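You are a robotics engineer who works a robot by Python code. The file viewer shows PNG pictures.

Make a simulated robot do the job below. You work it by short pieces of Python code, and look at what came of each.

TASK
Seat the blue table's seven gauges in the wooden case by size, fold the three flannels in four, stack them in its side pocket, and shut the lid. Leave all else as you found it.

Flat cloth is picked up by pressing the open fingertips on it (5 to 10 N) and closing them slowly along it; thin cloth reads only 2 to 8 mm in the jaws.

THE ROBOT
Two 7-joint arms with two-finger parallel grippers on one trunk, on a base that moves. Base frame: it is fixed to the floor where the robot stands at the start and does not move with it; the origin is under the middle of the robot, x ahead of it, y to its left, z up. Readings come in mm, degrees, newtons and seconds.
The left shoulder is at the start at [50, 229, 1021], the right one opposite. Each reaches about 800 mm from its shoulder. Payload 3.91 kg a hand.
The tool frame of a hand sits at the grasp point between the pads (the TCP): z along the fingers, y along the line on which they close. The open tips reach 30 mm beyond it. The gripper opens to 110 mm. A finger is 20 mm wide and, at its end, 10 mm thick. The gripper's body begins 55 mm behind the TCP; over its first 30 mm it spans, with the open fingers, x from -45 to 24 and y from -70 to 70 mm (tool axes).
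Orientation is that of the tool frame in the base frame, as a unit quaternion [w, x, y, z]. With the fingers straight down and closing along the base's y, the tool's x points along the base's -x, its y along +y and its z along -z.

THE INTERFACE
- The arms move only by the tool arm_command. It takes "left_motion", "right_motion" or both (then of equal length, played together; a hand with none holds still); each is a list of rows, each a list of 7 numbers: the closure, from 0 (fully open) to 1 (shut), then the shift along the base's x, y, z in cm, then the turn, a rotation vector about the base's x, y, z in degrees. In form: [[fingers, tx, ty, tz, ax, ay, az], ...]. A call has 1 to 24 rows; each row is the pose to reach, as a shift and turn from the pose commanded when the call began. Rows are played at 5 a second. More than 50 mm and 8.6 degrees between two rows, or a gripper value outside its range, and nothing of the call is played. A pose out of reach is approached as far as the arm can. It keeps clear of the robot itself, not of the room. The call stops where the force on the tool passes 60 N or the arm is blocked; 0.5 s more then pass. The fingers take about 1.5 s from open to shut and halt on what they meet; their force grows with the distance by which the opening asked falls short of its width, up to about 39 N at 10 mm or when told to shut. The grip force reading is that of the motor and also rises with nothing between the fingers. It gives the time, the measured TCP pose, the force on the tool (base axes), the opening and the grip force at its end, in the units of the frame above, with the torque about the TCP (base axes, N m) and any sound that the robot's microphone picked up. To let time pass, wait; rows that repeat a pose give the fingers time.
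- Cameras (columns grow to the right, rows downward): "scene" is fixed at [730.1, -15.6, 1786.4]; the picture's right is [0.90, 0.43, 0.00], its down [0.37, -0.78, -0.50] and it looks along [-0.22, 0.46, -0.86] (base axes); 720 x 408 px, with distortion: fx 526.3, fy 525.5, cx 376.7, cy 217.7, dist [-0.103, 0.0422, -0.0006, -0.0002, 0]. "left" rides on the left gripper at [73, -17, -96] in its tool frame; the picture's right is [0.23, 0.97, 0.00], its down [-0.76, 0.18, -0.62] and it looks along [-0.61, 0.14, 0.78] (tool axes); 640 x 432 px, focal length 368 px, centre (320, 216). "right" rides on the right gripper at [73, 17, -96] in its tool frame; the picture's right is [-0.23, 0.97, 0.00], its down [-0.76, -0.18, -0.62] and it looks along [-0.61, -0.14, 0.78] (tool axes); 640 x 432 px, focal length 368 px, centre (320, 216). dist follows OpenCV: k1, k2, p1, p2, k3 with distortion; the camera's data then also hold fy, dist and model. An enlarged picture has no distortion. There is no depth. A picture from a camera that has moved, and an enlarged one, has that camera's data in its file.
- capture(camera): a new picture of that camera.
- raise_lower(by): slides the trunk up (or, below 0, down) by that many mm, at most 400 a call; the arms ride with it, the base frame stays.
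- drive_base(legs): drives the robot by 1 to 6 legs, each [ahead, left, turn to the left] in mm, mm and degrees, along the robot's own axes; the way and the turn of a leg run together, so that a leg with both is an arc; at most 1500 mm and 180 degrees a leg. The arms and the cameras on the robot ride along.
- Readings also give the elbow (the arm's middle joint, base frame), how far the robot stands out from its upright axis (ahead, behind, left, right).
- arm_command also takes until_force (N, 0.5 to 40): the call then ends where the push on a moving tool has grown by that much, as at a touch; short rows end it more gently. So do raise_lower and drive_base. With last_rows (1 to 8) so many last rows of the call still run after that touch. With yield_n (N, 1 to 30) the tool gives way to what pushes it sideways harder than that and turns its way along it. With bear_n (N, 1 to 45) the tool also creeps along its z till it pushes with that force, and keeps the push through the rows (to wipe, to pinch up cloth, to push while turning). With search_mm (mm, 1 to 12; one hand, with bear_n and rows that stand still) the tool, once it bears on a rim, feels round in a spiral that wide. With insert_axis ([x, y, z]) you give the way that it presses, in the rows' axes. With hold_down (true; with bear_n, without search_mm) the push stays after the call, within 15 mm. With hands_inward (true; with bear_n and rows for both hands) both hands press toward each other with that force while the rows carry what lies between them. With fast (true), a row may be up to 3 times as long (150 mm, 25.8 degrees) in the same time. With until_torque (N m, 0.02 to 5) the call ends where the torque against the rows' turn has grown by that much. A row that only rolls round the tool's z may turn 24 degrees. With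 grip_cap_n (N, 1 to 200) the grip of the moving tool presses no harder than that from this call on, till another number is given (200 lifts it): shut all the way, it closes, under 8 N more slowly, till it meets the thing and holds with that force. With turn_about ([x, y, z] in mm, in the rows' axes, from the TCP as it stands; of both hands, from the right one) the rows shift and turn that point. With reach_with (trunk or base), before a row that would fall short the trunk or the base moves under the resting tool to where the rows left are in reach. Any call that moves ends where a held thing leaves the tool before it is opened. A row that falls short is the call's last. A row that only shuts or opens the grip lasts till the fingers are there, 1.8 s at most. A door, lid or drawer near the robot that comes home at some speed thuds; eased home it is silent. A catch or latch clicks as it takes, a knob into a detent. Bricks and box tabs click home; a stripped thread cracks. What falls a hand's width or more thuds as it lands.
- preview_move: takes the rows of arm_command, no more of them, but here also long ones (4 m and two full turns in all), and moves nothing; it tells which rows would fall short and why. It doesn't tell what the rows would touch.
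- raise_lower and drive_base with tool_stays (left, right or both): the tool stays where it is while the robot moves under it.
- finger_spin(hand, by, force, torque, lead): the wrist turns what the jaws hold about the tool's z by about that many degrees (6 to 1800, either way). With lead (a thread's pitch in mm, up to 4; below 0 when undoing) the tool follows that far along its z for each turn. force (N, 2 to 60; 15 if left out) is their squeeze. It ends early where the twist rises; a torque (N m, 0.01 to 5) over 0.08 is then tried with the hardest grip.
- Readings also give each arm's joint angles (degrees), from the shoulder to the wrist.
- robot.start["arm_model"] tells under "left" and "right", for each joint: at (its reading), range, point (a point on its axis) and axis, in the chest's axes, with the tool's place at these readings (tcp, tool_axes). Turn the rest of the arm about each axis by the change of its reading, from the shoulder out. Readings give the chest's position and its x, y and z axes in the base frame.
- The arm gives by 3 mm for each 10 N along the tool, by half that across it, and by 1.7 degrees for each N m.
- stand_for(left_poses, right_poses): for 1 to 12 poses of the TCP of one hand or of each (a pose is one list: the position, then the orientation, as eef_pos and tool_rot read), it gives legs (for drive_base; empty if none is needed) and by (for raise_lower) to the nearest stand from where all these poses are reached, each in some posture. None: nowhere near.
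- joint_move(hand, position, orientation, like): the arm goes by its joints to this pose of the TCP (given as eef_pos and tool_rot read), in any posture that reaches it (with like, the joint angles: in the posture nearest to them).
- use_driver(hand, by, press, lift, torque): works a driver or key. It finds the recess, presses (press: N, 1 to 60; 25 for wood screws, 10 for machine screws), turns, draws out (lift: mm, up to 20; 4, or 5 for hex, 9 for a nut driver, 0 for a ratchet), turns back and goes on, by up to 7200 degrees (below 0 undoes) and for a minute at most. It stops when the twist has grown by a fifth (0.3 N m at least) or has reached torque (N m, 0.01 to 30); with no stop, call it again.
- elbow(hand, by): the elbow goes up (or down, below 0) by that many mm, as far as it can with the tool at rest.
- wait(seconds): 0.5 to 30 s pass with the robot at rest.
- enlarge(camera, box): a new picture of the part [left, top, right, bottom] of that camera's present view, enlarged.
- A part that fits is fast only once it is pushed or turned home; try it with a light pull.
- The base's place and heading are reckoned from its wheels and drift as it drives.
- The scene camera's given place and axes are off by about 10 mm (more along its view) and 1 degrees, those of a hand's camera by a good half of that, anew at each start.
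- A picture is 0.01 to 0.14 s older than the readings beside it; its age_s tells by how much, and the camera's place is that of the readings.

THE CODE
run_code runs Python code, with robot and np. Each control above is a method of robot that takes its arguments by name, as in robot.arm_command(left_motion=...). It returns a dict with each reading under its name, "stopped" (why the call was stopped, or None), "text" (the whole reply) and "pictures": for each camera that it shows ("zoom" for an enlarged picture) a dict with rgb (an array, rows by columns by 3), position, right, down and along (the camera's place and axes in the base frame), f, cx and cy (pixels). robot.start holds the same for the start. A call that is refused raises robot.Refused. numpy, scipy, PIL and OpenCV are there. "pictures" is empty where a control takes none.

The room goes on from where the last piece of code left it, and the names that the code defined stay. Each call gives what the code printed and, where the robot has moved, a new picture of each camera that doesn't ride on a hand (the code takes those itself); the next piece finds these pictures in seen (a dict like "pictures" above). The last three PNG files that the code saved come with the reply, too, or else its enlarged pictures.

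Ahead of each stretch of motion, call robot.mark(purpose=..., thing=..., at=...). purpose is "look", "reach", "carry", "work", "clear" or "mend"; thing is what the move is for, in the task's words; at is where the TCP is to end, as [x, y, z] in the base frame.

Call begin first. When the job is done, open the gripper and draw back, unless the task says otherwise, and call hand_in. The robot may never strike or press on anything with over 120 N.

Request:
begin()

```text
The code runs in /workdir/runs/start0.
time: 0.0
left_eef_pos: [284.0, 304.3, 1186.2]
left_tool_rot: [0.0, 0.003, 1.0, 0.002]
left_contact_force: [0.0, 0.0, 0.0]
left_wrist_torque: [0.0, 0.0, 0.0]
left_grip_width: 110.0
left_grip_force: 0.0
left_joint angles: [9.2, 140.8, 25.9, 97.6, -31.3, 108.2, -154.1]
left_elbow: [28.0, 417.7, 1266.0]
right_eef_pos: [347.0, 45.3, 1179.9]
right_tool_rot: [0.003, -0.002, 1.0, -0.003]
right_contact_force: [0.0, 0.0, 0.0]
right_wrist_torque: [0.0, 0.0, 0.0]
right_grip_width: 110.0
right_grip_force: 0.2
right_joint angles: [152.1, -0.9, -110.1, 65.8, -26.8, 101.8, -118.5]
right_elbow: [200.9, -205.0, 1291.1]
trunk travel left (down, up): [-241.0, 262.0]
robot x, y, heading: [0.9, -1.7, 0.3]
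stands out: [400.0, 300.0, 490.0, 300.0]
chest position: [-0.1, -0.0, 1020.8]
chest axes: [[1.0, 0.0, 0.0], [0.0, 1.0, 0.0], [0.0, 0.0, 1.0]]
at 0 s; pictures: scene
```

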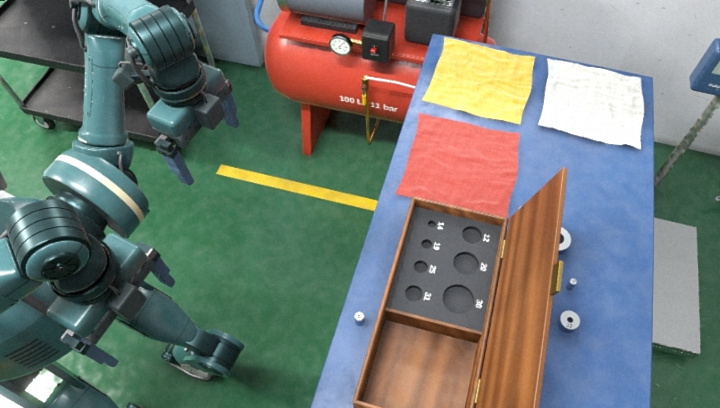

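```python
from PIL import Image
import json
print({k:(v if k not in('pictures','arm_model','text') else '...') for k,v in robot.start.items()})
print(robot.start['arm_model'])
def save(p,name,scale=1):
    im=Image.fromarray(p['rgb'].astype(np.uint8))
    if scale!=1: im=im.resize((int(im.width*scale),int(im.height*scale)),Image.LANCZOS)
    im.save(name)
r=robot.capture(camera='scene'); S0=r['pictures']['scene']
print({k:v for k,v in S0.items() if k!='rgb'})
save(S0,'s.png',2)
l=robot.capture(camera='left')['pictures']['left']; save(l,'l.png')
rr=robot.capture(camera='right')['pictures']['right']; save(rr,'r.png')
print({k:v for k,v in l.items() if k!='rgb'})
```

```text
{'stopped': None, 'text': '...', 'time': 0.0, 'left_eef_pos': [284.0, 304.3, 1186.2], 'left_tool_rot': [0.0, 0.003, 1.0, 0.002], 'left_contact_force': [0.0, 0.0, 0.0], 'left_wrist_torque': [0.0, 0.0, 0.0], 'left_grip_width': 110.0, 'left_grip_force': 0.0, 'left_joint angles': [9.2, 140.8, 25.9, 97.6, -31.3, 108.2, -154.1], 'left_elbow': [28.0, 417.7, 1266.0], 'right_eef_pos': [347.0, 45.3, 1179.9], 'right_tool_rot': [0.003, -0.002, 1.0, -0.003], 'right_contact_force': [0.0, 0.0, 0.0], 'right_wrist_torque': [0.0, 0.0, 0.0], 'right_grip_width': 110.0, 'right_grip_force': 0.2, 'right_joint angles': [152.1, -0.9, -110.1, 65.8, -26.8, 101.8, -118.5], 'right_elbow': [200.9, -205.0, 1291.1], 'trunk travel left (down, up)': [-241.0, 262.0], 'robot x, y, heading': [0.9, -1.7, 0.3], 'stands out': [400.0, 300.0, 490.0, 300.0], 'chest position': [-0.1, -0.0, 1020.8], 'chest axes': [[1.0, 0.0, 0.0], [0.0, 1.0, 0.0], [0.0, 0.0, 1.0]], 'pictures': '...', 'arm_model': '...'}
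{'left': {'at': [9.24, 140.84, 25.91, 97.63, -31.3, 108.2, -154.12], 'range': [[-66.0, 170.0], [-23.0, 147.0], [-147.0, 147.0], [2.0, 144.0], [-164.0, 164.0], [-115.0, 115.0], [-172.0, 172.0]], 'point': [[50.0, 164.6, 0.0], [50.0, 229.0, 0.0], [38.4, 287.7, 71.2], [28.3, 418.0, 245.6], [109.9, 389.3, 291.8], [283.8, 303.7, 355.3], [283.9, 303.9, 300.3]], 'axis': [[0.0, -1.0, 0.0], [0.987, 0.0, 0.1606], [0.1245, -0.6315, -0.7653], [0.5225, 0.6974, -0.4905], [-0.8526, 0.4197, -0.3115], [0.4405, 0.8977, 0.0037], [-0.0008, -0.0038, 1.0]], 'slides': [False, False, False, False, False, False, False], 'tcp': [284.0, 304.4, 165.3], 'tool_axes': [[-1.0, 0.0044, -0.0008], [0.0044, 1.0, 0.0038], [0.0008, 0.0038, -1.0]]}, 'right': {'at': [152.06, -0.93, -110.1, 65.79, -26.8, 101.8, -118.49], 'range': [[-66.0, 170.0], [-23.0, 147.0], [-147.0, 147.0], [2.0, 144.0], [-164.0, 164.0], [-115.0, 115.0], [-172.0, 172.0]], 'point': [[50.0, -164.6, 0.0], [50.0, -229.0, 0.0], [93.6, -227.5, 82.1], [201.2, -205.2, 270.3], [251.7, -129.8, 307.4], [346.0, 46.3, 348.8], [346.3, 46.0, 293.8]], 'axis': [[0.0, -1.0, 0.0], [0.8834, 0.0, -0.4686], [0.4685, 0.0162, 0.8833], [-0.8322, 0.3435, 0.4352], [0.4625, 0.863, 0.2032], [-0.8807, 0.4736, -0.007], [0.0055, -0.0045, -1.0]], 'slides': [False, False, False, False, False, False, False], 'tcp': [347.1, 45.4, 158.8], 'tool_axes': [[-1.0, -0.0038, -0.0055], [-0.0038, 1.0, -0.0045], [0.0055, -0.0045, -1.0]]}}
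{'position': array([ 730.1,  -15.6, 1786.4]), 'right': array([0.9036, 0.4283, 0.    ]), 'down': array([ 0.3698, -0.7801, -0.5046]), 'along': array([-0.2161,  0.456 , -0.8633]), 'f': 526.3, 'cx': 376.7, 'cy': 217.7, 'fy': 525.5, 'dist': array([-0.103 ,  0.0422, -0.0006, -0.0002,  0.    ]), 'model': 'radial', 'age_s': 0.049}
{'position': array([ 210.9,  288.5, 1281.2]), 'right': array([-0.2229,  0.9748,  0.0038]), 'down': array([0.7619, 0.1718, 0.6246]), 'along': array([ 0.6082,  0.1421, -0.7809]), 'f': 368.2, 'cx': 320.0, 'cy': 216.0, 'age_s': 0.025}
at 0 s; pictures: s.png, l.png, r.png
```

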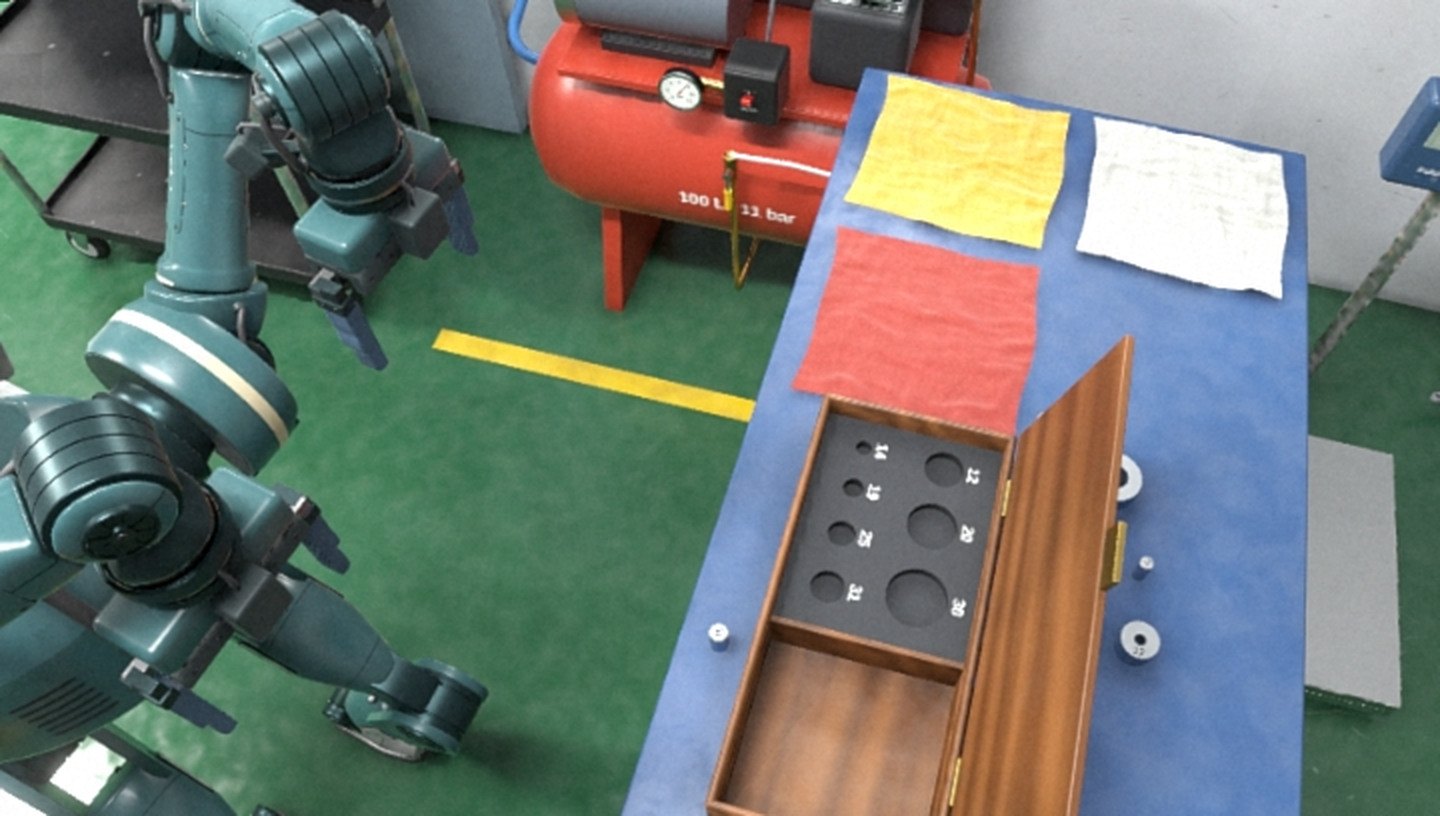

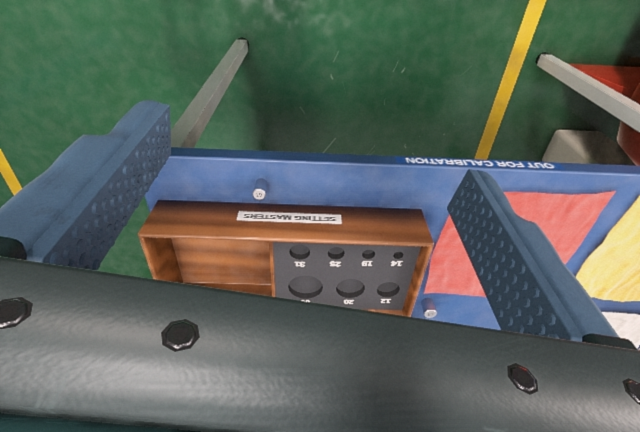

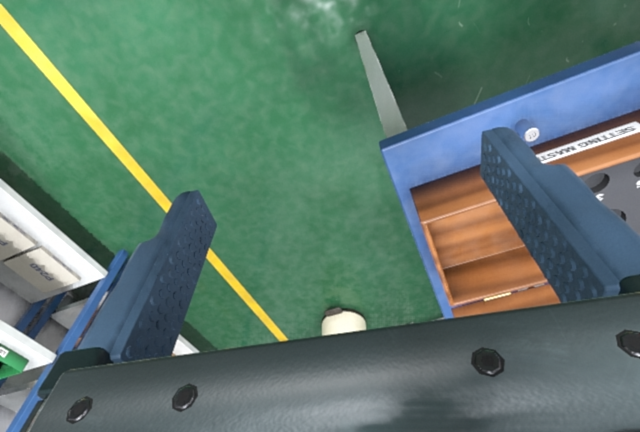

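```python
import cv2
def zoom(cam,box,name):
    p=robot.enlarge(camera=cam,box=box)['pictures']['zoom']; save(p,name); return p
Z1=zoom('scene',[340,160,620,408],'z1.png')
print({k:(v if k!='rgb' else v.shape) for k,v in Z1.items()})
Z2=zoom('scene',[390,20,680,230],'z2.png')
print({k:(v if k!='rgb' else v.shape) for k,v in Z2.items()})
Z3=zoom('left',[120,130,480,330],'z3.png')
print({k:(v if k!='rgb' else v.shape) for k,v in Z3.items()})
L0=l;R0=rr
```

```text
{'position': array([ 730.1,  -15.6, 1786.4]), 'right': array([0.9036, 0.4283, 0.    ]), 'down': array([ 0.3698, -0.7801, -0.5046]), 'along': array([-0.2161,  0.456 , -0.8633]), 'f': 845.3, 'cx': 187.7, 'cy': 94.6, 'age_s': 0.049, 'rgb': (411, 720, 3)}
{'position': array([ 730.1,  -15.6, 1786.4]), 'right': array([0.9036, 0.4283, 0.    ]), 'down': array([ 0.3698, -0.7801, -0.5046]), 'along': array([-0.2161,  0.456 , -0.8633]), 'f': 987.5, 'cx': 50.5, 'cy': 387.2, 'age_s': 0.049, 'rgb': (411, 720, 3)}
{'position': array([ 210.9,  288.5, 1281.2]), 'right': array([-0.2229,  0.9748,  0.0038]), 'down': array([0.7619, 0.1718, 0.6246]), 'along': array([ 0.6082,  0.1421, -0.7809]), 'f': 654.6, 'cx': 355.6, 'cy': 191.1, 'age_s': 0.025, 'rgb': (432, 640, 3)}
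at 0 s; pictures: z1.png, z2.png, z3.png
```

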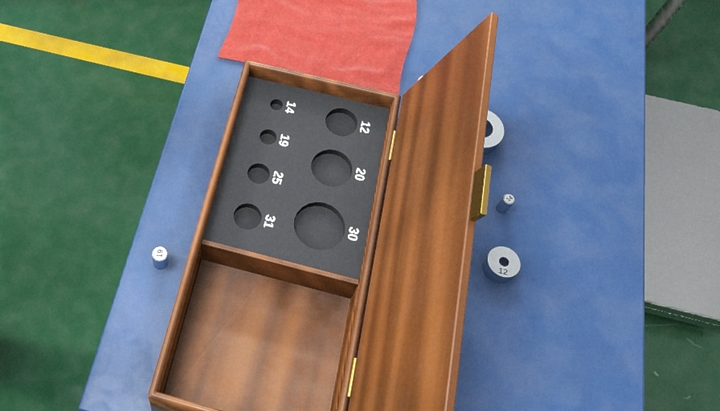

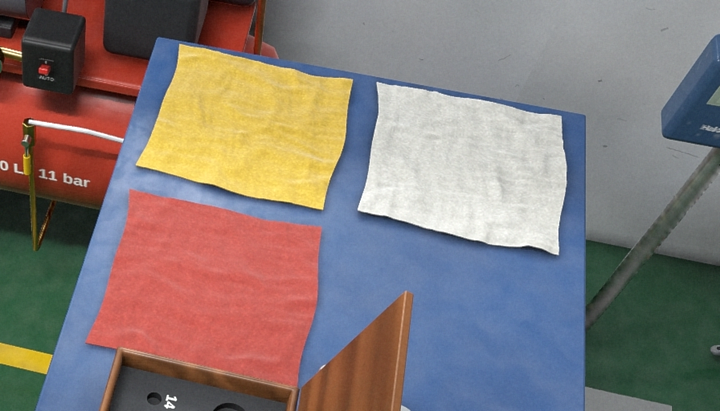

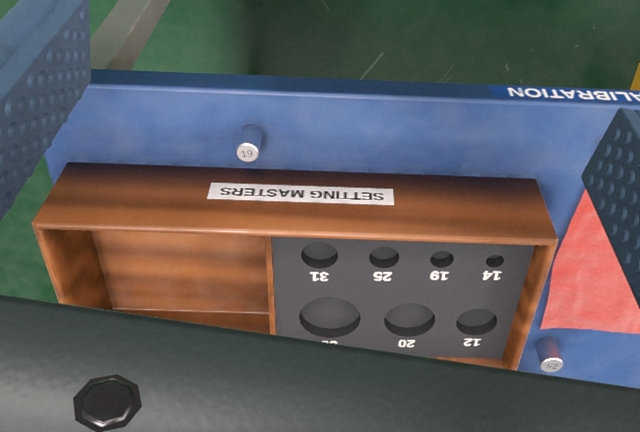

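```python
np.set_printoptions(precision=1,suppress=True,linewidth=160)
def ray(p,u,v):
    if 'dist' in p and p.get('dist') is not None:
        K=np.array([[p['f'],0,p['cx']],[0,p.get('fy',p['f']),p['cy']],[0,0,1]])
        x,y=cv2.undistortPoints(np.array([[[u,v]]],float),K,np.array(p['dist']))[0,0]
    else:
        x=(u-p['cx'])/p['f']; y=(v-p['cy'])/p['f']
    d=np.array(p['along'])+x*np.array(p['right'])+y*np.array(p['down'])
    return np.array(p['position'],float),d/np.linalg.norm(d)
def onz(p,u,v,z):
    o,d=ray(p,u,v); return o+d*(z-o[2])/d[2]
def tri(*obs):
    A=np.zeros((3,3));b=np.zeros(3);rs=[]
    for p,u,v in obs:
        o,d=ray(p,u,v);M=np.eye(3)-np.outer(d,d);A+=M;b+=M@o;rs.append((o,d))
    X=np.linalg.solve(A,b)
    return X,[round(float(np.linalg.norm(np.cross(X-o,d))),1) for o,d in rs]
def proj(p,X):
    X=np.array(X,float)-np.array(p['position'])
    x,y,z=X@np.array(p['right']),X@np.array(p['down']),X@np.array(p['along'])
    x/=z;y/=z
    if 'dist' in p and p.get('dist') is not None:
        k1,k2,p1,p2,k3=p['dist'];r2=x*x+y*y;s=1+k1*r2+k2*r2*r2
        x,y=x*s+2*p1*x*y+p2*(r2+2*x*x),y*s+p1*(r2+2*y*y)+2*p2*x*y
    return np.array([p['cx']+p['f']*x,p['cy']+p.get('fy',p['f'])*y])
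print('g19',tri((Z1,159,253),(Z3,247,152)))
print('h14',tri((Z1,276.5,104),(Z3,495,260)))
print('h31',tri((Z1,247,216),(Z3,319,254)))
print('h12',tri((Z1,341,122),(Z3,476,321)))
print('h30',tri((Z1,319,225),(Z3,330,316)))
print('case FL top',tri((Z1,246,62),(Z3,556,243)))
print('case FR top',tri((Z1,150,398),(Z3,33,226)))
print('red corner',tri((Z2,86,342),(L0,503,192)))
print('red corner2',tri((Z2,130,191),(L0,615,191)))
print('g19 R/L',tri((L0,259.5,193.5),(R0,532,134)))
```

```text
g19 (array([549.8, 276.5, 822. ]), [5.3, 5.3])
h14 (array([603.3, 515.4, 845. ]), [2.1, 2.1])
h31 (array([629.5, 354.9, 848.5]), [4.1, 4.1])
h12 (array([687.1, 525.5, 847. ]), [1.6, 1.6])
h30 (array([710.9, 381.3, 848.9]), [3.5, 3.5])
case FL top (array([547.9, 543.5, 871.4]), [0.1, 0.1])
case FR top (array([620.4, 116.2, 879.3]), [5.0, 5.0])
red corner (array([481. , 627.7, 779. ]), [30.6, 30.6])
red corner2 (array([442.1, 841.4, 778.8]), [3.7, 3.7])
g19 R/L (array([535.4, 274. , 845.2]), [5.1, 5.1])
at 0 s; pictures: none, as the robot has not moved
```

```python
print('table corner R', tri((R0,380,141),(L0,171,148)))
print('case bottom FR',tri((Z3,68,163),(R0,412,188)))
print('case top FR',tri((Z3,33,226),(R0,421,223)))
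print('yellow corner',tri((Z2,136,164),(L0,576,292)))
def projN(p,X):
    X=X-np.array(p['position'])
    x,y,z=X@np.array(p['right']),X@np.array(p['down']),X@np.array(p['along'])
    z=np.where(z>1,z,1e-3)
    x=x/z;y=y/z
    if 'dist' in p and p.get('dist') is not None:
        k1,k2,p1,p2,k3=p['dist'];r2=x*x+y*y;s=1+k1*r2+k2*r2*r2
        x,y=x*s+2*p1*x*y+p2*(r2+2*x*x),y*s+p1*(r2+2*y*y)+2*p2*x*y
    return p['cx']+p['f']*x,p['cy']+p.get('fy',p['f'])*y
def ortho(p,z,x0,x1,y0,y1,s=1.0,name=None,grid=100):
    # up = +x, left = +y
    H=int((x1-x0)*s);W=int((y1-y0)*s)
    xs=x1-(np.arange(H)+.5)/s; ys=y1-(np.arange(W)+.5)/s
    X=np.stack([np.repeat(xs[:,None],W,1),np.repeat(ys[None],H,0),np.full((H,W),float(z))],-1)
    u,v=projN(p,X)
    im=cv2.remap(p['rgb'].astype(np.uint8),u.astype(np.float32),v.astype(np.float32),cv2.INTER_CUBIC)
    im=np.ascontiguousarray(im)
    if grid:
        ov=im.copy()
        for x in range(int(np.ceil(x0/grid)*grid),int(x1),grid):
            r_=int((x1-x)*s);cv2.line(ov,(0,r_),(W,r_),(255,255,255),1);cv2.putText(im,str(x),(2,r_-2),0,0.45,(0,255,255),1);cv2.putText(ov,str(x),(2,r_-2),0,0.45,(0,255,255),1)
        for y in range(int(np.ceil(y0/grid)*grid),int(y1),grid):
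            c=int((y1-y)*s);cv2.line(ov,(c,0),(c,H),(255,255,255),1);cv2.putText(im,str(y),(c+2,12),0,0.45,(0,255,255),1);cv2.putText(ov,str(y),(c+2,12),0,0.45,(0,255,255),1)
        im=cv2.addWeighted(im,0.7,ov,0.3,0)
    if name: Image.fromarray(im).save(name)
    return im
ortho(S0,785,300,1200,0,1300,1.0,'o.png')
Z4=zoom('scene',[520,200,640,340],'z4.png')
Z5=zoom('left',[380,250,500,331],'z5.png')
```

```text
table corner R (array([596.4,  95.7, 671.5]), [5.8, 5.8])
case bottom FR (array([597.4, 123.1, 826.5]), [6.4, 6.4])
case top FR (array([602.9, 120.7, 901. ]), [5.1, 5.1])
yellow corner (array([495.3, 694.2, 981.7]), [7.0, 7.0])
at 0 s; pictures: o.png, z4.png, z5.png
```

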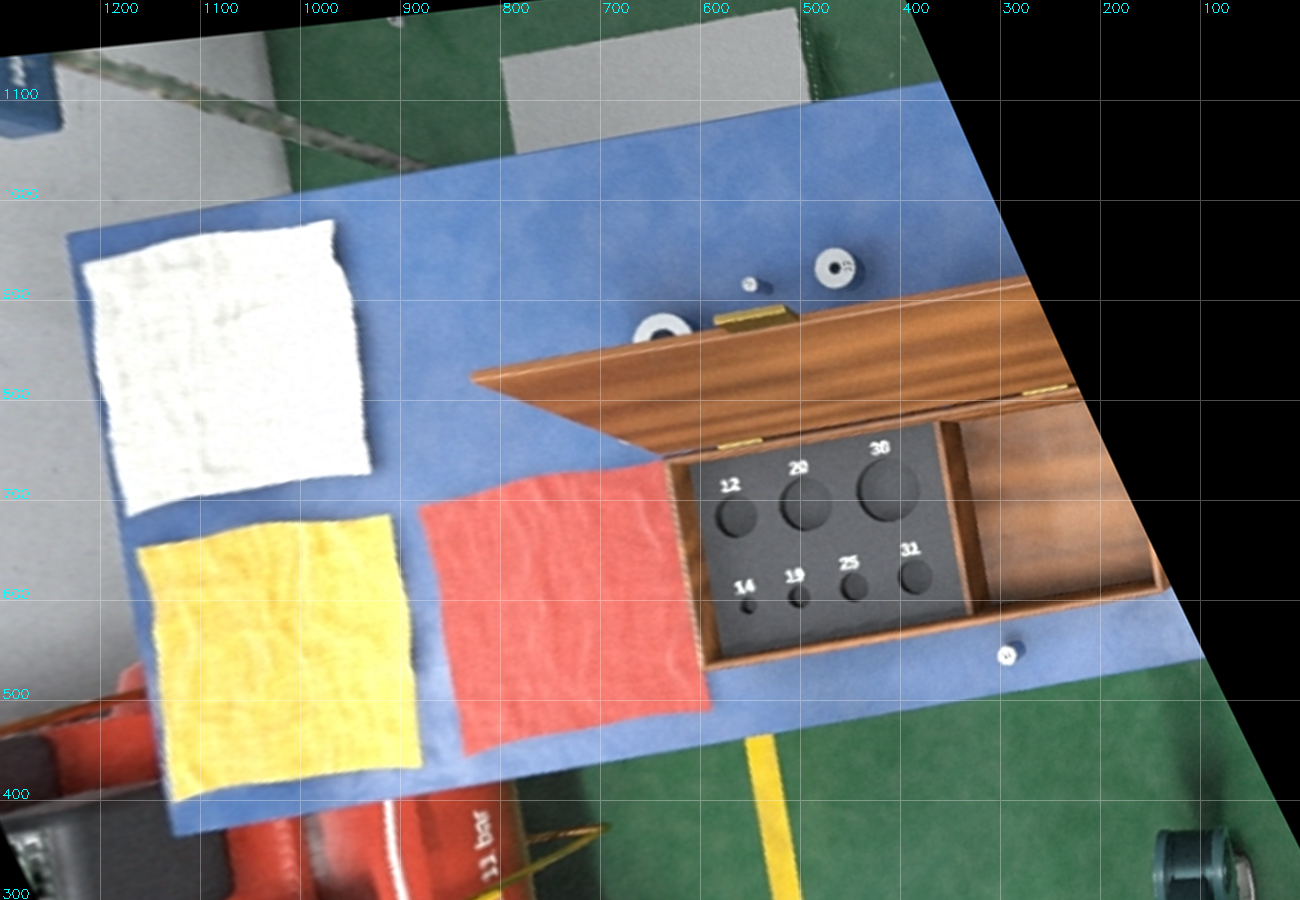

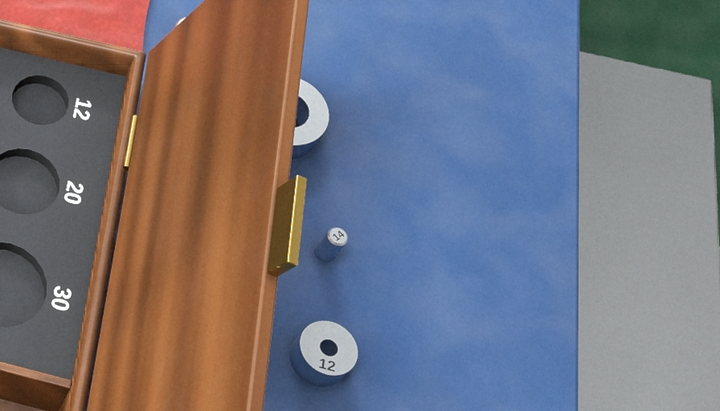

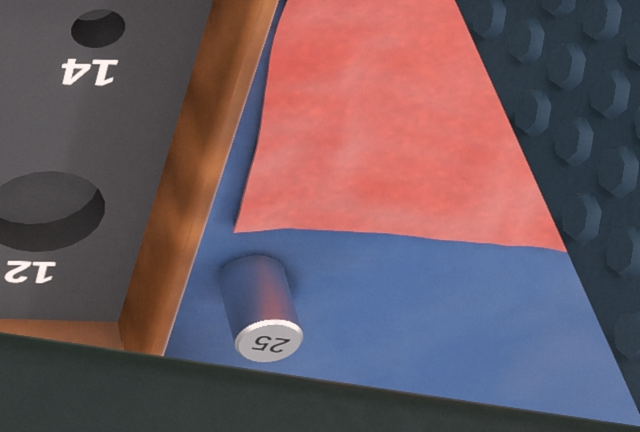

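```python
Z6=zoom('scene',[0,180,300,408],'z6.png')
Z7=zoom('scene',[0,0,300,220],'z7.png')
print('wheel',onz(S0,195,368,30),onz(S0,235,345,150))
print('leg FR foot',tri((L0,244,42),(R0,361,33)), onz(L0,244,42,0),onz(R0,361,33,0))
print('leg FL foot',onz(L0,541,60,0))
print('white thing',onz(R0,345,320,300),onz(R0,345,320,0))
for u,v in [(655,217),(696,227),(699,345),(652,338)]: print('scale',onz(S0,u,v,60))
for u,v in [(655,195),(720,213)]: print('wall',onz(S0,u,v,0))
for u,v in [(105,272),(0,185),(0,400),(125,255)]: print('shelf',onz(R0,u,v,0),onz(R0,u,v,500))
for u,v in [(305,155),(265,60),(400,120)]: print('compr',onz(S0,u,v,0),onz(S0,u,v,350))
for u,v in [(45,128),(180,160),(0,75)]: print('cart',onz(S0,u,v,0),onz(S0,u,v,200))
for u,v in [(100,345),(90,385),(60,300),(120,400)]: print('trunk',[onz(S0,u,v,z) for z in (600,800,1000)])
for P in ([927,454,810],[907,529,815],[603,515,870]):
    print(robot.stand_for(left_poses=[P+[0,0,1,0]]))
save(R0,'r.png',2)
```

```text
wheel [-11.  118.9  30. ] [113.8 229.  150. ]
leg FR foot (array([571.4, 121.8,  -8.3]), [8.1, 8.1]) [560.9 121.6   0. ] [577.7 123.    0. ]
leg FL foot [ 397.1 1092.2    0. ]
white thing [1639.7 -140.   300. ] [2059.8 -202.3    0. ]
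scale [1279.5 1364.6   60. ]
scale [1439.5 1390.3   60. ]
scale [1520.5  911.7   60. ]
scale [1361.4  867.7   60. ]
wall [1279.6 1520.8    0. ]
wall [1549.3 1552.3    0. ]
shelf [ 1391.9 -1318.9     0. ] [ 953.6 -777.2  500. ]
shelf [  818.8 -1437.9     0. ] [ 605.2 -849.5  500. ]
shelf [ 2474.9 -2907.1     0. ] [ 1612.  -1742.7   500. ]
shelf [ 1304.9 -1152.8     0. ] [ 900.7 -676.3  500. ]
compr [-123.9 1076.4    0. ] [ 43.4 862.5 350. ]
compr [-585.4 1496.8    0. ] [-327.7 1200.5  350. ]
compr [ 161.2 1425.7    0. ] [ 272.7 1143.3  350. ]
cart [-1286.2   708.4     0. ] [-1060.5   627.3   200. ]
cart [-598.   826.4    0. ] [-449.3  732.1  200. ]
cart [-1755.    868.8     0. ] [-1476.7   769.8   200. ]
trunk [array([ -5.9,  18.3, 600. ]), array([118.1,  12.5, 800. ]), array([ 242.2,    6.8, 1000. ])]
trunk [array([ 33.8, -66.4, 600. ]), array([151.2, -57.9, 800. ]), array([ 268.5,  -49.3, 1000. ])]
trunk [array([-173. ,   62.2,  600. ]), array([-20.7,  49.1, 800. ]), array([ 131.5,   35.9, 1000. ])]
trunk [array([117.6, -61.4, 600. ]), array([220.9, -53.7, 800. ]), array([ 324.1,  -45.9, 1000. ])]
{'stopped': None, 'text': 'legs: [[675.0, -225.0, 0.0]]\nby: 0.0', 'legs': [[675.0, -225.0, 0.0]], 'by': 0.0, 'pictures': {}}
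{'stopped': None, 'text': 'legs: [[225.0, 300.0, 0.0], [0.0, 0.0, -60.0]]\nby: 0.0', 'legs': [[225.0, 300.0, 0.0], [0.0, 0.0, -60.0]], 'by': 0.0, 'pictures': {}}
{'stopped': None, 'text': 'legs: [[150.0, 75.0, 0.0]]\nby: 0.0', 'legs': [[150.0, 75.0, 0.0]], 'by': 0.0, 'pictures': {}}
at 0 s; pictures: scene, z6.png, z7.png, r.png
```

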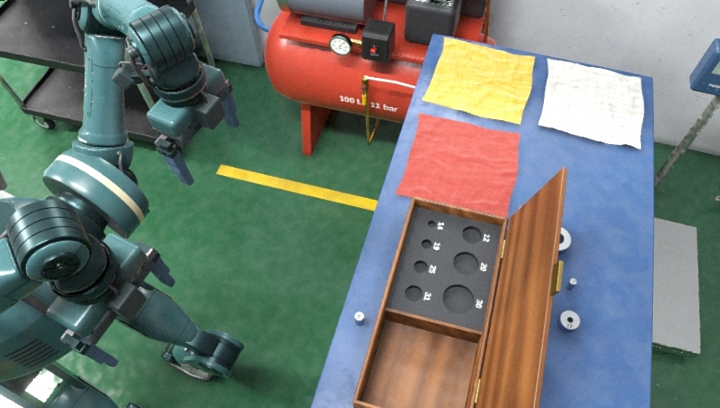

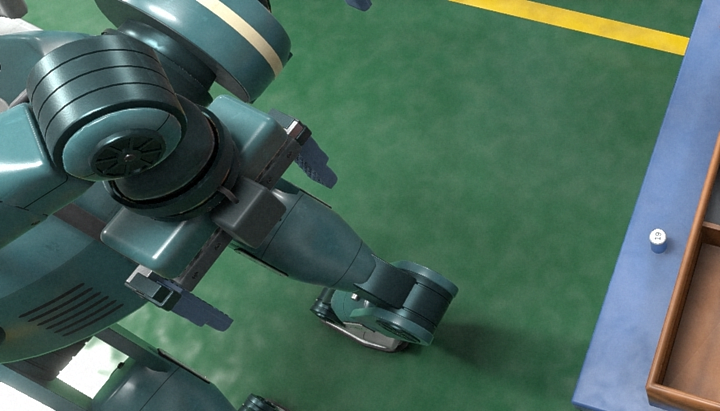

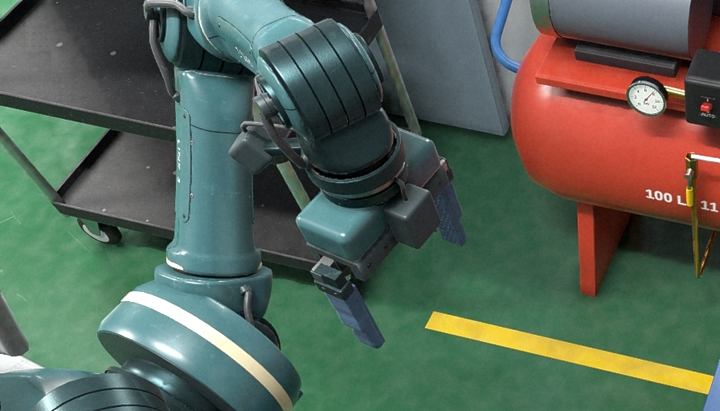

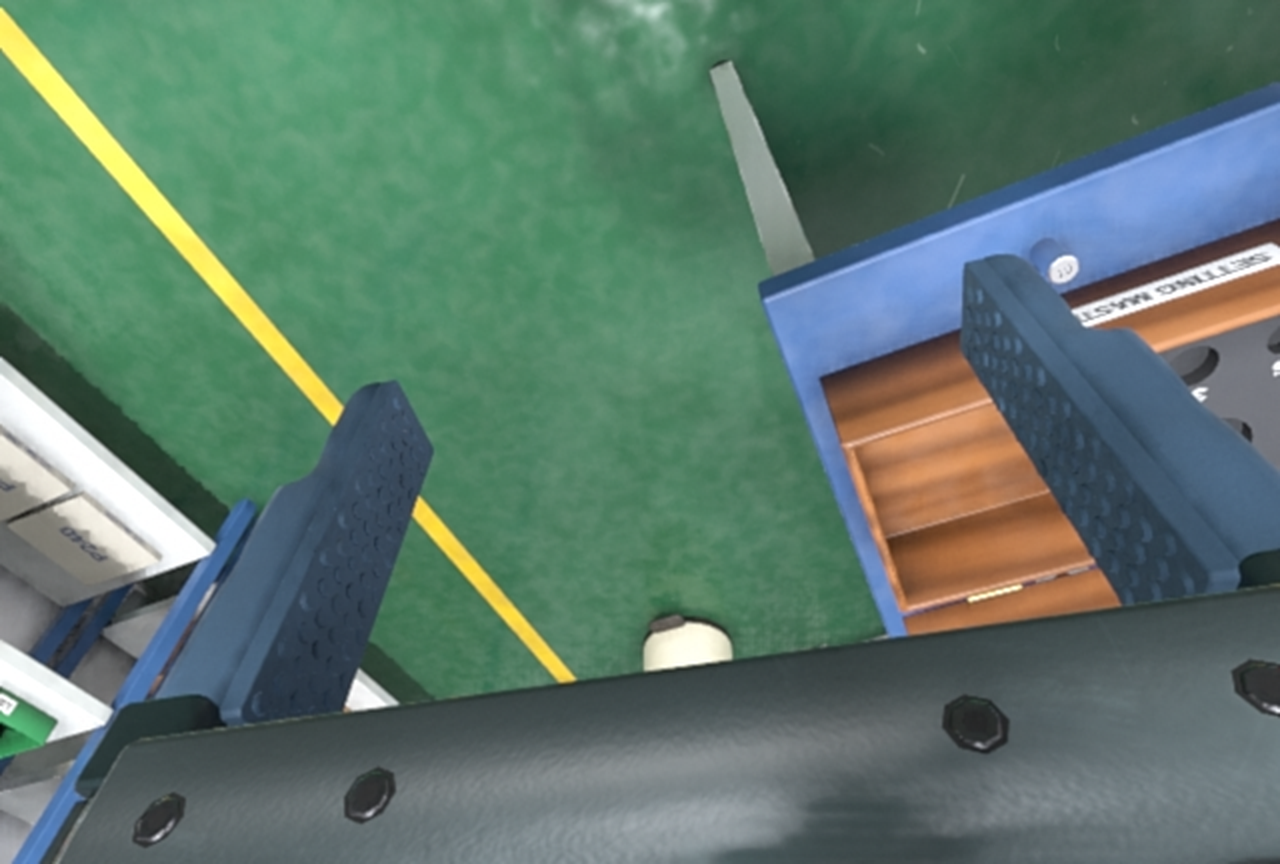

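```python
from scipy.spatial.transform import Rotation as Rot
from scipy.optimize import least_squares
AM=robot.start['arm_model']
def q2R(q): return Rot.from_quat([q[1],q[2],q[3],q[0]]).as_matrix()
def R2q(R):
    x,y,z,w=Rot.from_matrix(R).as_quat(); return [float(w),float(x),float(y),float(z)]
def rv(v): return Rot.from_rotvec(np.radians(np.array(v,float))).as_matrix()
def Rz(a): return rv([0,0,a])
RD=np.diag([-1.,1,-1])
def rodr(a,t):
    K=np.array([[0,-a[2],a[1]],[a[2],0,-a[0]],[-a[1],a[0],0]]);return np.eye(3)+np.sin(t)*K+(1-np.cos(t))*K@K
def fk(hand,q):
    m=AM[hand];R=np.eye(3);t=np.zeros(3);pts=[]
    for i in range(7):
        p=np.array(m['point'][i]);a=np.array(m['axis'][i]);a=a/np.linalg.norm(a)
        pts.append(R@p+t)
        Ri=rodr(a,np.radians(q[i]-m['at'][i]))
        t=R@(p-Ri@p)+t;R=R@Ri
    return R@np.array(m['tcp'])+t,R@np.array(m['tool_axes']).T,np.array(pts)
def ik(hand,P,Rt,q0,w=0.02,elb=None):
    rg=np.array(AM[hand]['range'])
    def f(q):
        p,R,pts=fk(hand,q)
        e=[p-P,Rot.from_matrix(R@Rt.T).as_rotvec()*300,w*(q-q0)]
        if elb is not None: e.append(0.02*(pts[3]-elb))
        return np.concatenate(e)
    s=least_squares(f,np.clip(q0,rg[:,0]+2,rg[:,1]-2),bounds=(rg[:,0]+1,rg[:,1]-1),max_nfev=60)
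    return s.x,float(np.linalg.norm(s.fun[:6]))
TH=9.7
U=np.array([np.cos(np.radians(TH)),np.sin(np.radians(TH)),0]);V=np.array([-U[1],U[0],0]);Zv=np.array([0,0,1.])
def T(u,v,z): return U*u+V*v+Zv*z
def uv(X): return np.array([X@U,X@V,X[2]])
for hand in('left','right'):
    m=AM[hand];P=np.array(m['point']);print(np.linalg.norm(P[3]-P[1]),np.linalg.norm(P[5]-P[3]),np.linalg.norm(np.array(m['tcp'])-P[5]))
print('table corner',uv(onz(R0,381.5,149,790)),'back', uv(onz(R0,444,318,790)))
def pose(u,v,z,yaw): return list(map(float,T(u,v,z)))+R2q(Rz(TH+yaw)@RD)
for hand in('left','right'):
  for name,ps in dict(a=[(990,291,830),(984,369,840)],b=[(990,291,830),(984,369,840),(681,407,890),(766,402,880)],c=[(990,291,830),(984,369,840),(681,407,890),(766,402,880),(1000,80,830)],d=[(950,469,830),(765,256,880)],e=[(1100,900,820)],f=[(1100,600,820)]).items():
    r=robot.stand_for(**{hand+'_poses':[pose(*p,45) for p in ps]})
    print(hand,name,r['text'].replace('\n',' '), uv(np.array(r['legs'][0][:2]+[0])) if r.get('legs') else '')
r=robot.preview_move(right_motion=[[0,10,-30,-15,0,0,0]]);print(r)
```

```text
310.6625983281541 300.630720319797 190.00139473172294
310.6283470644622 300.63522747675466 190.0053157151136
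table corner [559.2  -3.6 790. ] back [1008.8    3.5  790. ]
left a legs: [[225.0, 300.0, 0.0], [0.0, 0.0, -60.0]] by: 0.0 [272.3 257.8   0. ]
left b legs: [[225.0, 375.0, 0.0], [0.0, 0.0, -60.0]] by: -100.0 [285.  331.7   0. ]
left c legs: [[825.0, -150.0, 0.0], [0.0, 0.0, 15.0]] by: 0.0 [ 787.9 -286.9    0. ]
left d legs: [[300.0, 375.0, 0.0]] by: 0.0 [358.9 319.1   0. ]
left e legs: [[225.0, 750.0, 0.0], [0.0, 0.0, -60.0]] by: -100.0 [348.2 701.4   0. ]
left f legs: [[225.0, 600.0, 0.0], [0.0, 0.0, -60.0]] by: 0.0 [322.9 553.5   0. ]
right a legs: [[225.0, 450.0, 0.0], [0.0, 0.0, 60.0]] by: 0.0 [297.6 405.7   0. ]
right b legs: [[225.0, 300.0, 0.0], [0.0, 0.0, 90.0]] by: 0.0 [272.3 257.8   0. ]
right c legs: [[225.0, 300.0, 0.0], [0.0, 0.0, 90.0]] by: 0.0 [272.3 257.8   0. ]
right d legs: [[300.0, 600.0, 0.0], [0.0, 0.0, 15.0]] by: 0.0 [396.8 540.9   0. ]
right e legs: [[225.0, 750.0, 0.0], [0.0, 0.0, 90.0]] by: -100.0 [348.2 701.4   0. ]
right f legs: [[225.0, 600.0, 0.0], [0.0, 0.0, 90.0]] by: 0.0 [322.9 553.5   0. ]
{'stopped': None, 'text': 'every row is in reach', 'every row is in reach': '', 'pictures': {}}
at 0 s; pictures: scene
```

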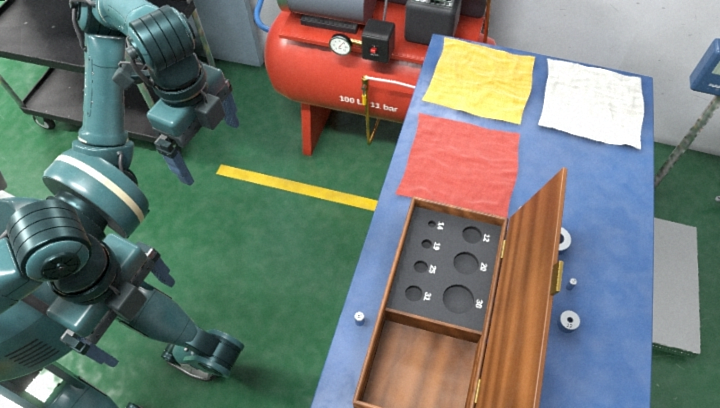

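```python
for z in (250,300,350,400,450): print(z,onz(Z6,415,300,z),onz(Z6,458,290,z))
print('foot',onz(Z6,360,345,0),onz(Z6,405,345,0),onz(Z6,312,310,0),'rfoot',onz(Z6,255,400,0))
# overlay model on robot
def chest2base(r,X):
    return np.array(r['chest position'])+np.array(X)@np.array(r['chest axes'])
st=robot.start
im=Z7['rgb'].astype(np.uint8).copy()
im6=Z6['rgb'].astype(np.uint8).copy()
for hand in('left','right'):
    p,R,pts=fk(hand,st[hand+'_joint angles'])
    for X in list(pts)+[p,p+R@[0,60,30],p+R@[0,-60,30],p+R@[73,17*(1 if hand=='right' else -1),-96]]:
        Xb=chest2base(st,X)
        for I,Zp in((im,Z7),(im6,Z6)):
            u,v=proj(Zp,Xb); d=(Xb-Zp['position'])@Zp['along']
            cv2.circle(I,(int(u),int(v)),3,(255,0,0),-1)
    for X in (pts[3],(pts[3]+pts[5])/2,pts[5],pts[6]):
        Xb=chest2base(st,X)
        for I,Zp in((im,Z7),(im6,Z6)):
            u,v=proj(Zp,Xb); d=(Xb-Zp['position'])@Zp['along']
            cv2.circle(I,(int(u),int(v)),int(50*Zp['f']/d),(255,255,0),1)
Image.fromarray(np.vstack([im,im6])).resize((1080,1233)).save('a.png')
```

```text
250 [120.6 176.7 250. ] [177.9 223.  250. ]
300 [140.4 170.4 300. ] [195.8 215.3 300. ]
350 [160.3 164.1 350. ] [213.8 207.5 350. ]
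400 [180.1 157.9 400. ] [231.8 199.7 400. ]
450 [199.9 151.6 450. ] [249.8 192.  450. ]
foot [-25.4  88.1   0. ] [ 53.8 125.7   0. ] [-152.1  103.6    0. ] rfoot [-144.2  -81.1    0. ]
at 0 s; pictures: a.png
```

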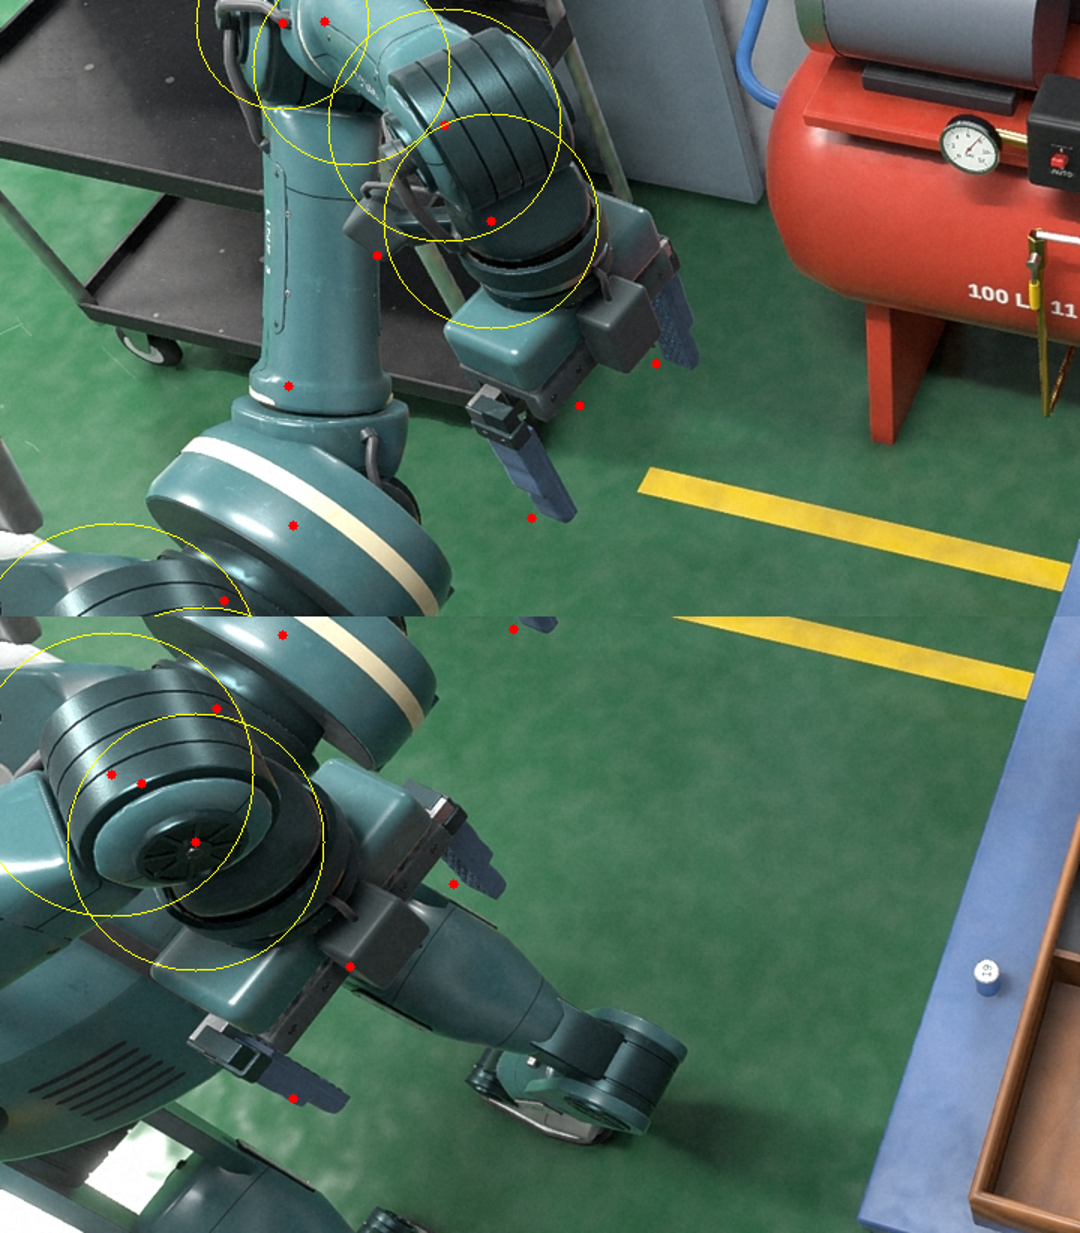

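```python
def zoomc(cam,u,v,w):
    H={'scene':408/720,'left':432/640,'right':432/640}[cam]
    W_,H_={'scene':(720,408)}.get(cam,(640,432))
    l_=int(np.clip(u-w/2,0,W_-w));t_=int(np.clip(v-w*H/2,0,H_-w*H))
    return robot.enlarge(camera=cam,box=[l_,t_,l_+int(w),t_+int(w*H)])['pictures']['zoom']
def gridimg(p,step=50):
    im=np.ascontiguousarray(p['rgb'].astype(np.uint8));ov=im.copy()
    for x in range(0,im.shape[1],step):
        cv2.line(ov,(x,0),(x,im.shape[0]),(255,255,255),1)
    for y in range(0,im.shape[0],step):
        cv2.line(ov,(0,y),(im.shape[1],y),(255,255,255),1)
    im=cv2.addWeighted(im,0.8,ov,0.2,0)
    for x in range(0,im.shape[1],step*2): cv2.putText(im,str(x),(x+1,10),0,0.35,(255,255,0),1)
    for y in range(0,im.shape[0],step*2): cv2.putText(im,str(y),(1,y+10),0,0.35,(255,255,0),1)
    return im
ZA=zoomc('scene',205,150,150);ZB=zoomc('scene',145,315,200)
Image.fromarray(gridimg(ZA)).save('a.png');Image.fromarray(gridimg(ZB)).save('b.png')
save(L0,'l.png',2)
```

```text
at 0 s; pictures: a.png, b.png, l.png
```

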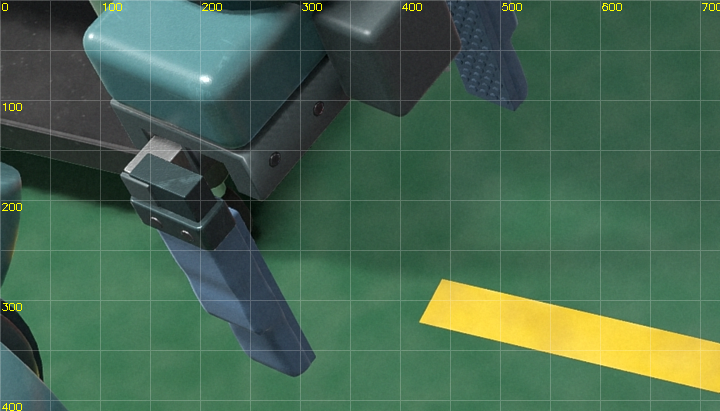

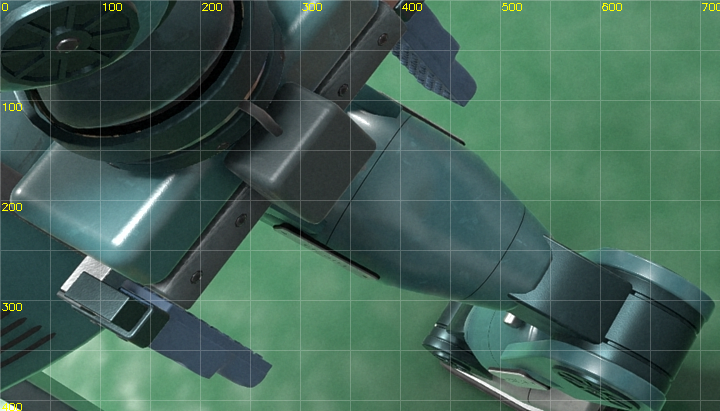

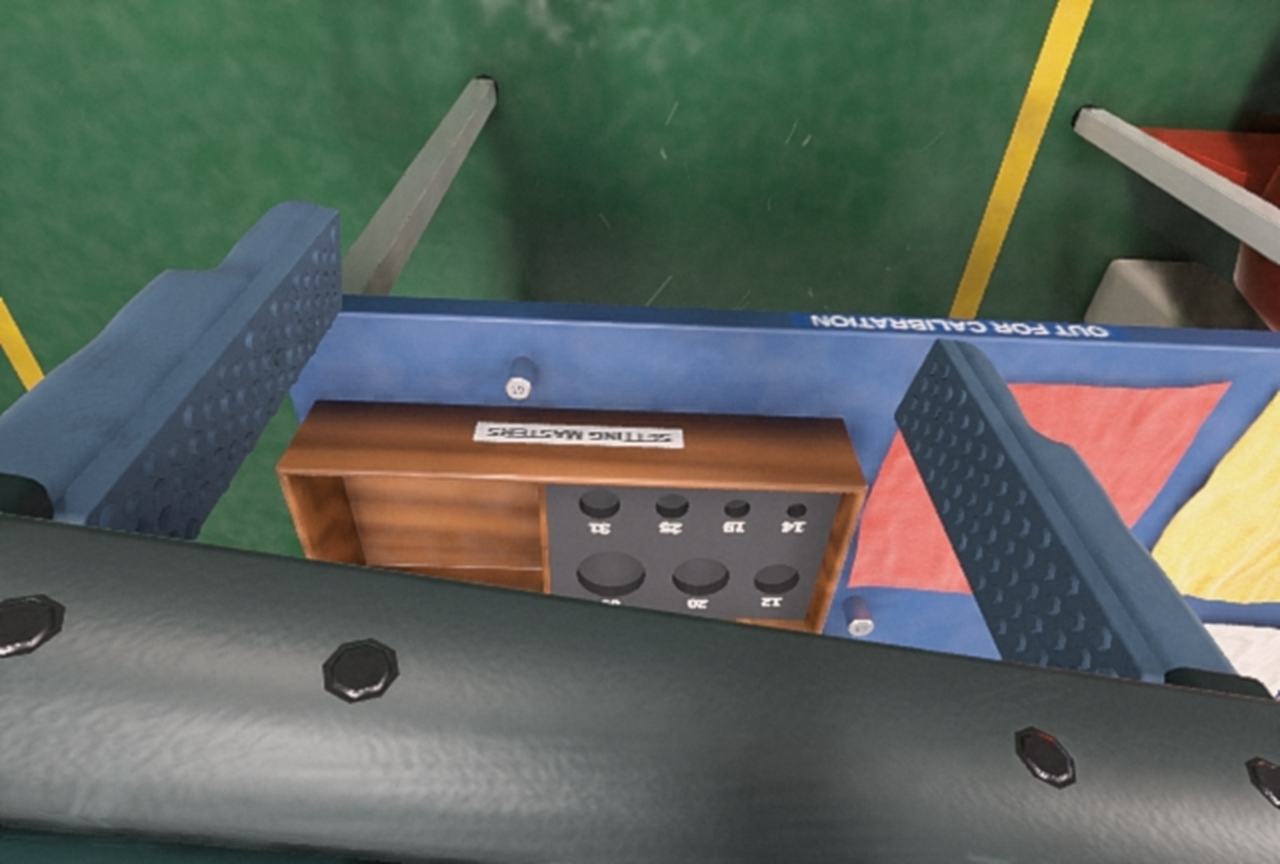

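```python
def camR(p): return np.array([p['right'],p['down'],p['along']]).T
def corr(p,c):
    # c: shift (camera axes, mm) and turn (camera axes, deg)
    q=dict(p);R=camR(p);R2=R@rv(c[3:6]);q['position']=np.array(p['position'])+R@c[:3]
    q['right'],q['down'],q['along']=R2.T;return q
def toolpose(r,h): return np.array(r[h+'_eef_pos']),q2R(r[h+'_tool_rot'])
PL,RL=toolpose(st,'left');PR,RR=toolpose(st,'right')
for nm,p,P,R in(('L',L0,PL,RL),('R',R0,PR,RR)):
    for s in(-1,1):
        for x in(10,-10): print(nm,s,x,proj(p,P+R@[x,55*s,30])*2)
known=[('s',ZA,PL+RL@[-10,-55,30],(315,357),3),('s',ZA,PL+RL@[-10,55,30],(514,110),3),('s',ZB,PR+RR@[-10,-55,30],(271,365),3),('s',ZB,PR+RR@[-10,55,30],(463,106),3)]
feat={'g19':[('s',Z1,159,253),('l',Z3,247,152),('r',R0,531.5,134)],
'h14':[('s',Z1,276.5,104),('l',Z3,495,260)],'h31':[('s',Z1,247,216),('l',Z3,319,254),('r',R0,597,181)],'h12':[('s',Z1,341,122),('l',Z3,476,321)],'h30':[('s',Z1,319,225),('l',Z3,330,316)],
'cFL':[('s',Z1,246,62),('l',Z3,556,243)],'cFR':[('s',Z1,150,398),('l',Z3,33,226),('r',R0,421,223)],
'red':[('s',Z2,130,191),('l',L0,615,191)],'cFRb':[('l',Z3,68,163),('r',R0,410,188)],'leg':[('l',L0,242,40),('r',R0,360,32)],
'yel':[('s',Z2,324,210),('l',L0,576,277)]}
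del feat['yel']
names=list(feat)
X0=np.array([tri(*[(o[1],o[2],o[3]) for o in feat[n]])[0] for n in names])
fing=[('l',L0,PL,RL,[10,-55,30],(170,105.5)),('l',L0,PL,RL,[10,55,30],(470.5,170)),('l',L0,PL,RL,[-10,55,30],(447.5,208.5)),
      ('r',R0,PR,RR,[10,-55,30],(198,191)),('r',R0,PR,RR,[-10,-55,30],(216.5,225)),('r',R0,PR,RR,[10,55,30],(482,132)),('r',R0,PR,RR,[-10,55,30],(480.5,171.5))]
def res(x):
    C={'s':x[:6],'l':x[6:12],'r':x[12:18]};X=x[18:].reshape(-1,3);e=[]
    e+=list(C['s']/[10,10,15,1,1,1])+list(C['l']/[4,4,4,.6,.6,.6])+list(C['r']/[4,4,4,.6,.6,.6])
    for c,p,P,px,s in known:
        d=np.linalg.norm(P-p['position']);e+=list((proj(corr(p,C[c]),P)-px)/p['f']*d/s)
    for c,p,P,R,t,px in fing: e+=list((proj(corr(p,C[c]),P+R@t)-px)/2.5)
    for n,Xi in zip(names,X):
        for c,p,u,v in feat[n]:
            d=np.linalg.norm(Xi-p['position']);e+=list((proj(corr(p,C[c]),Xi)-[u,v])/p['f']*d/2.5)
    X=dict(zip(names,X))
    e+=[(X['h14'][2]-X[k][2])/1 for k in('h31','h12','h30')]+[(X['cFL'][2]-X['cFR'][2]),(X['red'][2]-2-X['cFRb'][2]),X['leg'][2]/10]
    return np.array(e)
s=least_squares(res,np.concatenate([np.zeros(18),X0.ravel()]))
CC={'scene':s.x[:6],'left':s.x[6:12],'right':s.x[12:18]}
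np.set_printoptions(precision=2);print(CC,s.cost);np.set_printoptions(precision=1)
print(s.fun)
for n,X in zip(names,s.x[18:].reshape(-1,3)): print(n,X,uv(X))
```

```text
L -1 10 [343.5 222.6]
L -1 -10 [345.2 319. ]
L 1 10 [915.1 344.2]
L 1 -10 [872.7 421.8]
R -1 10 [357.1 341.3]
R -1 -10 [399.9 419. ]
R 1 10 [926.3 219.9]
R 1 -10 [925.4 316.3]
{'scene': array([-8.11,  3.65,  4.66,  0.16, -0.62, -0.  ]), 'left': array([-1.23,  0.21,  6.2 , -0.04, -0.39, -0.06]), 'right': array([-5.13, -6.5 , -0.88,  0.15, -0.73,  0.42])} 10.164429111414123
[-0.8  0.4  0.3  0.2 -0.6 -0.  -0.3  0.1  1.6 -0.1 -0.6 -0.1 -1.3 -1.6 -0.2  0.3 -1.2  0.7  0.5  0.6  0.3  0.5 -0.3 -0.2 -0.6 -0.2  0.4 -0.1 -0.3 -0.3 -0.3
  0.6 -0.3 -0.7  0.5  0.5 -0.2 -1.5 -0.1  1.3 -0.   0.3 -0.1 -0.2  0.3  0.  -0.1  0.2  0.2  0.1 -0.3 -0.3  0.6 -0.2 -0.4  0.5 -0.   0.1  0.1  0.1 -0.1  0.1
  0.2  0.1  0.2 -0.4 -0.3 -0.3  0.3 -0.2 -0.4 -0.2  0.1  0.   0.  -0.3 -0.2 -0.1  0.   0.  -0.  -0.  -0.   0.1 -0.  -0.1 -0.   0.   0.   0.  -0.  -0. ]
g19 [537.8 268.3 837.2] [575.3 173.9 837.2]
h14 [587.7 497.9 862.7] [663.2 391.8 862.7]
h31 [613.7 345.7 862.7] [663.1 237.3 862.7]
h12 [669.4 508.6 862.7] [745.5 388.5 862.7]
h30 [693.8 370.3 862.7] [746.3 248.1 862.7]
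cFL [533.9 524.3 889.2] [614.6 426.9 889.2]
cFR [608.6 113.1 889.2] [619.    8.9 889.2]
red [432.2 801.8 808.4] [561.1 717.5 808.4]
cFRb [608.1 113.1 806.4] [618.5   9.1 806.4]
leg [562.1 106.5  -0.1] [572.   10.3  -0.1]
at 0 s; pictures: none, as the robot has not moved
```

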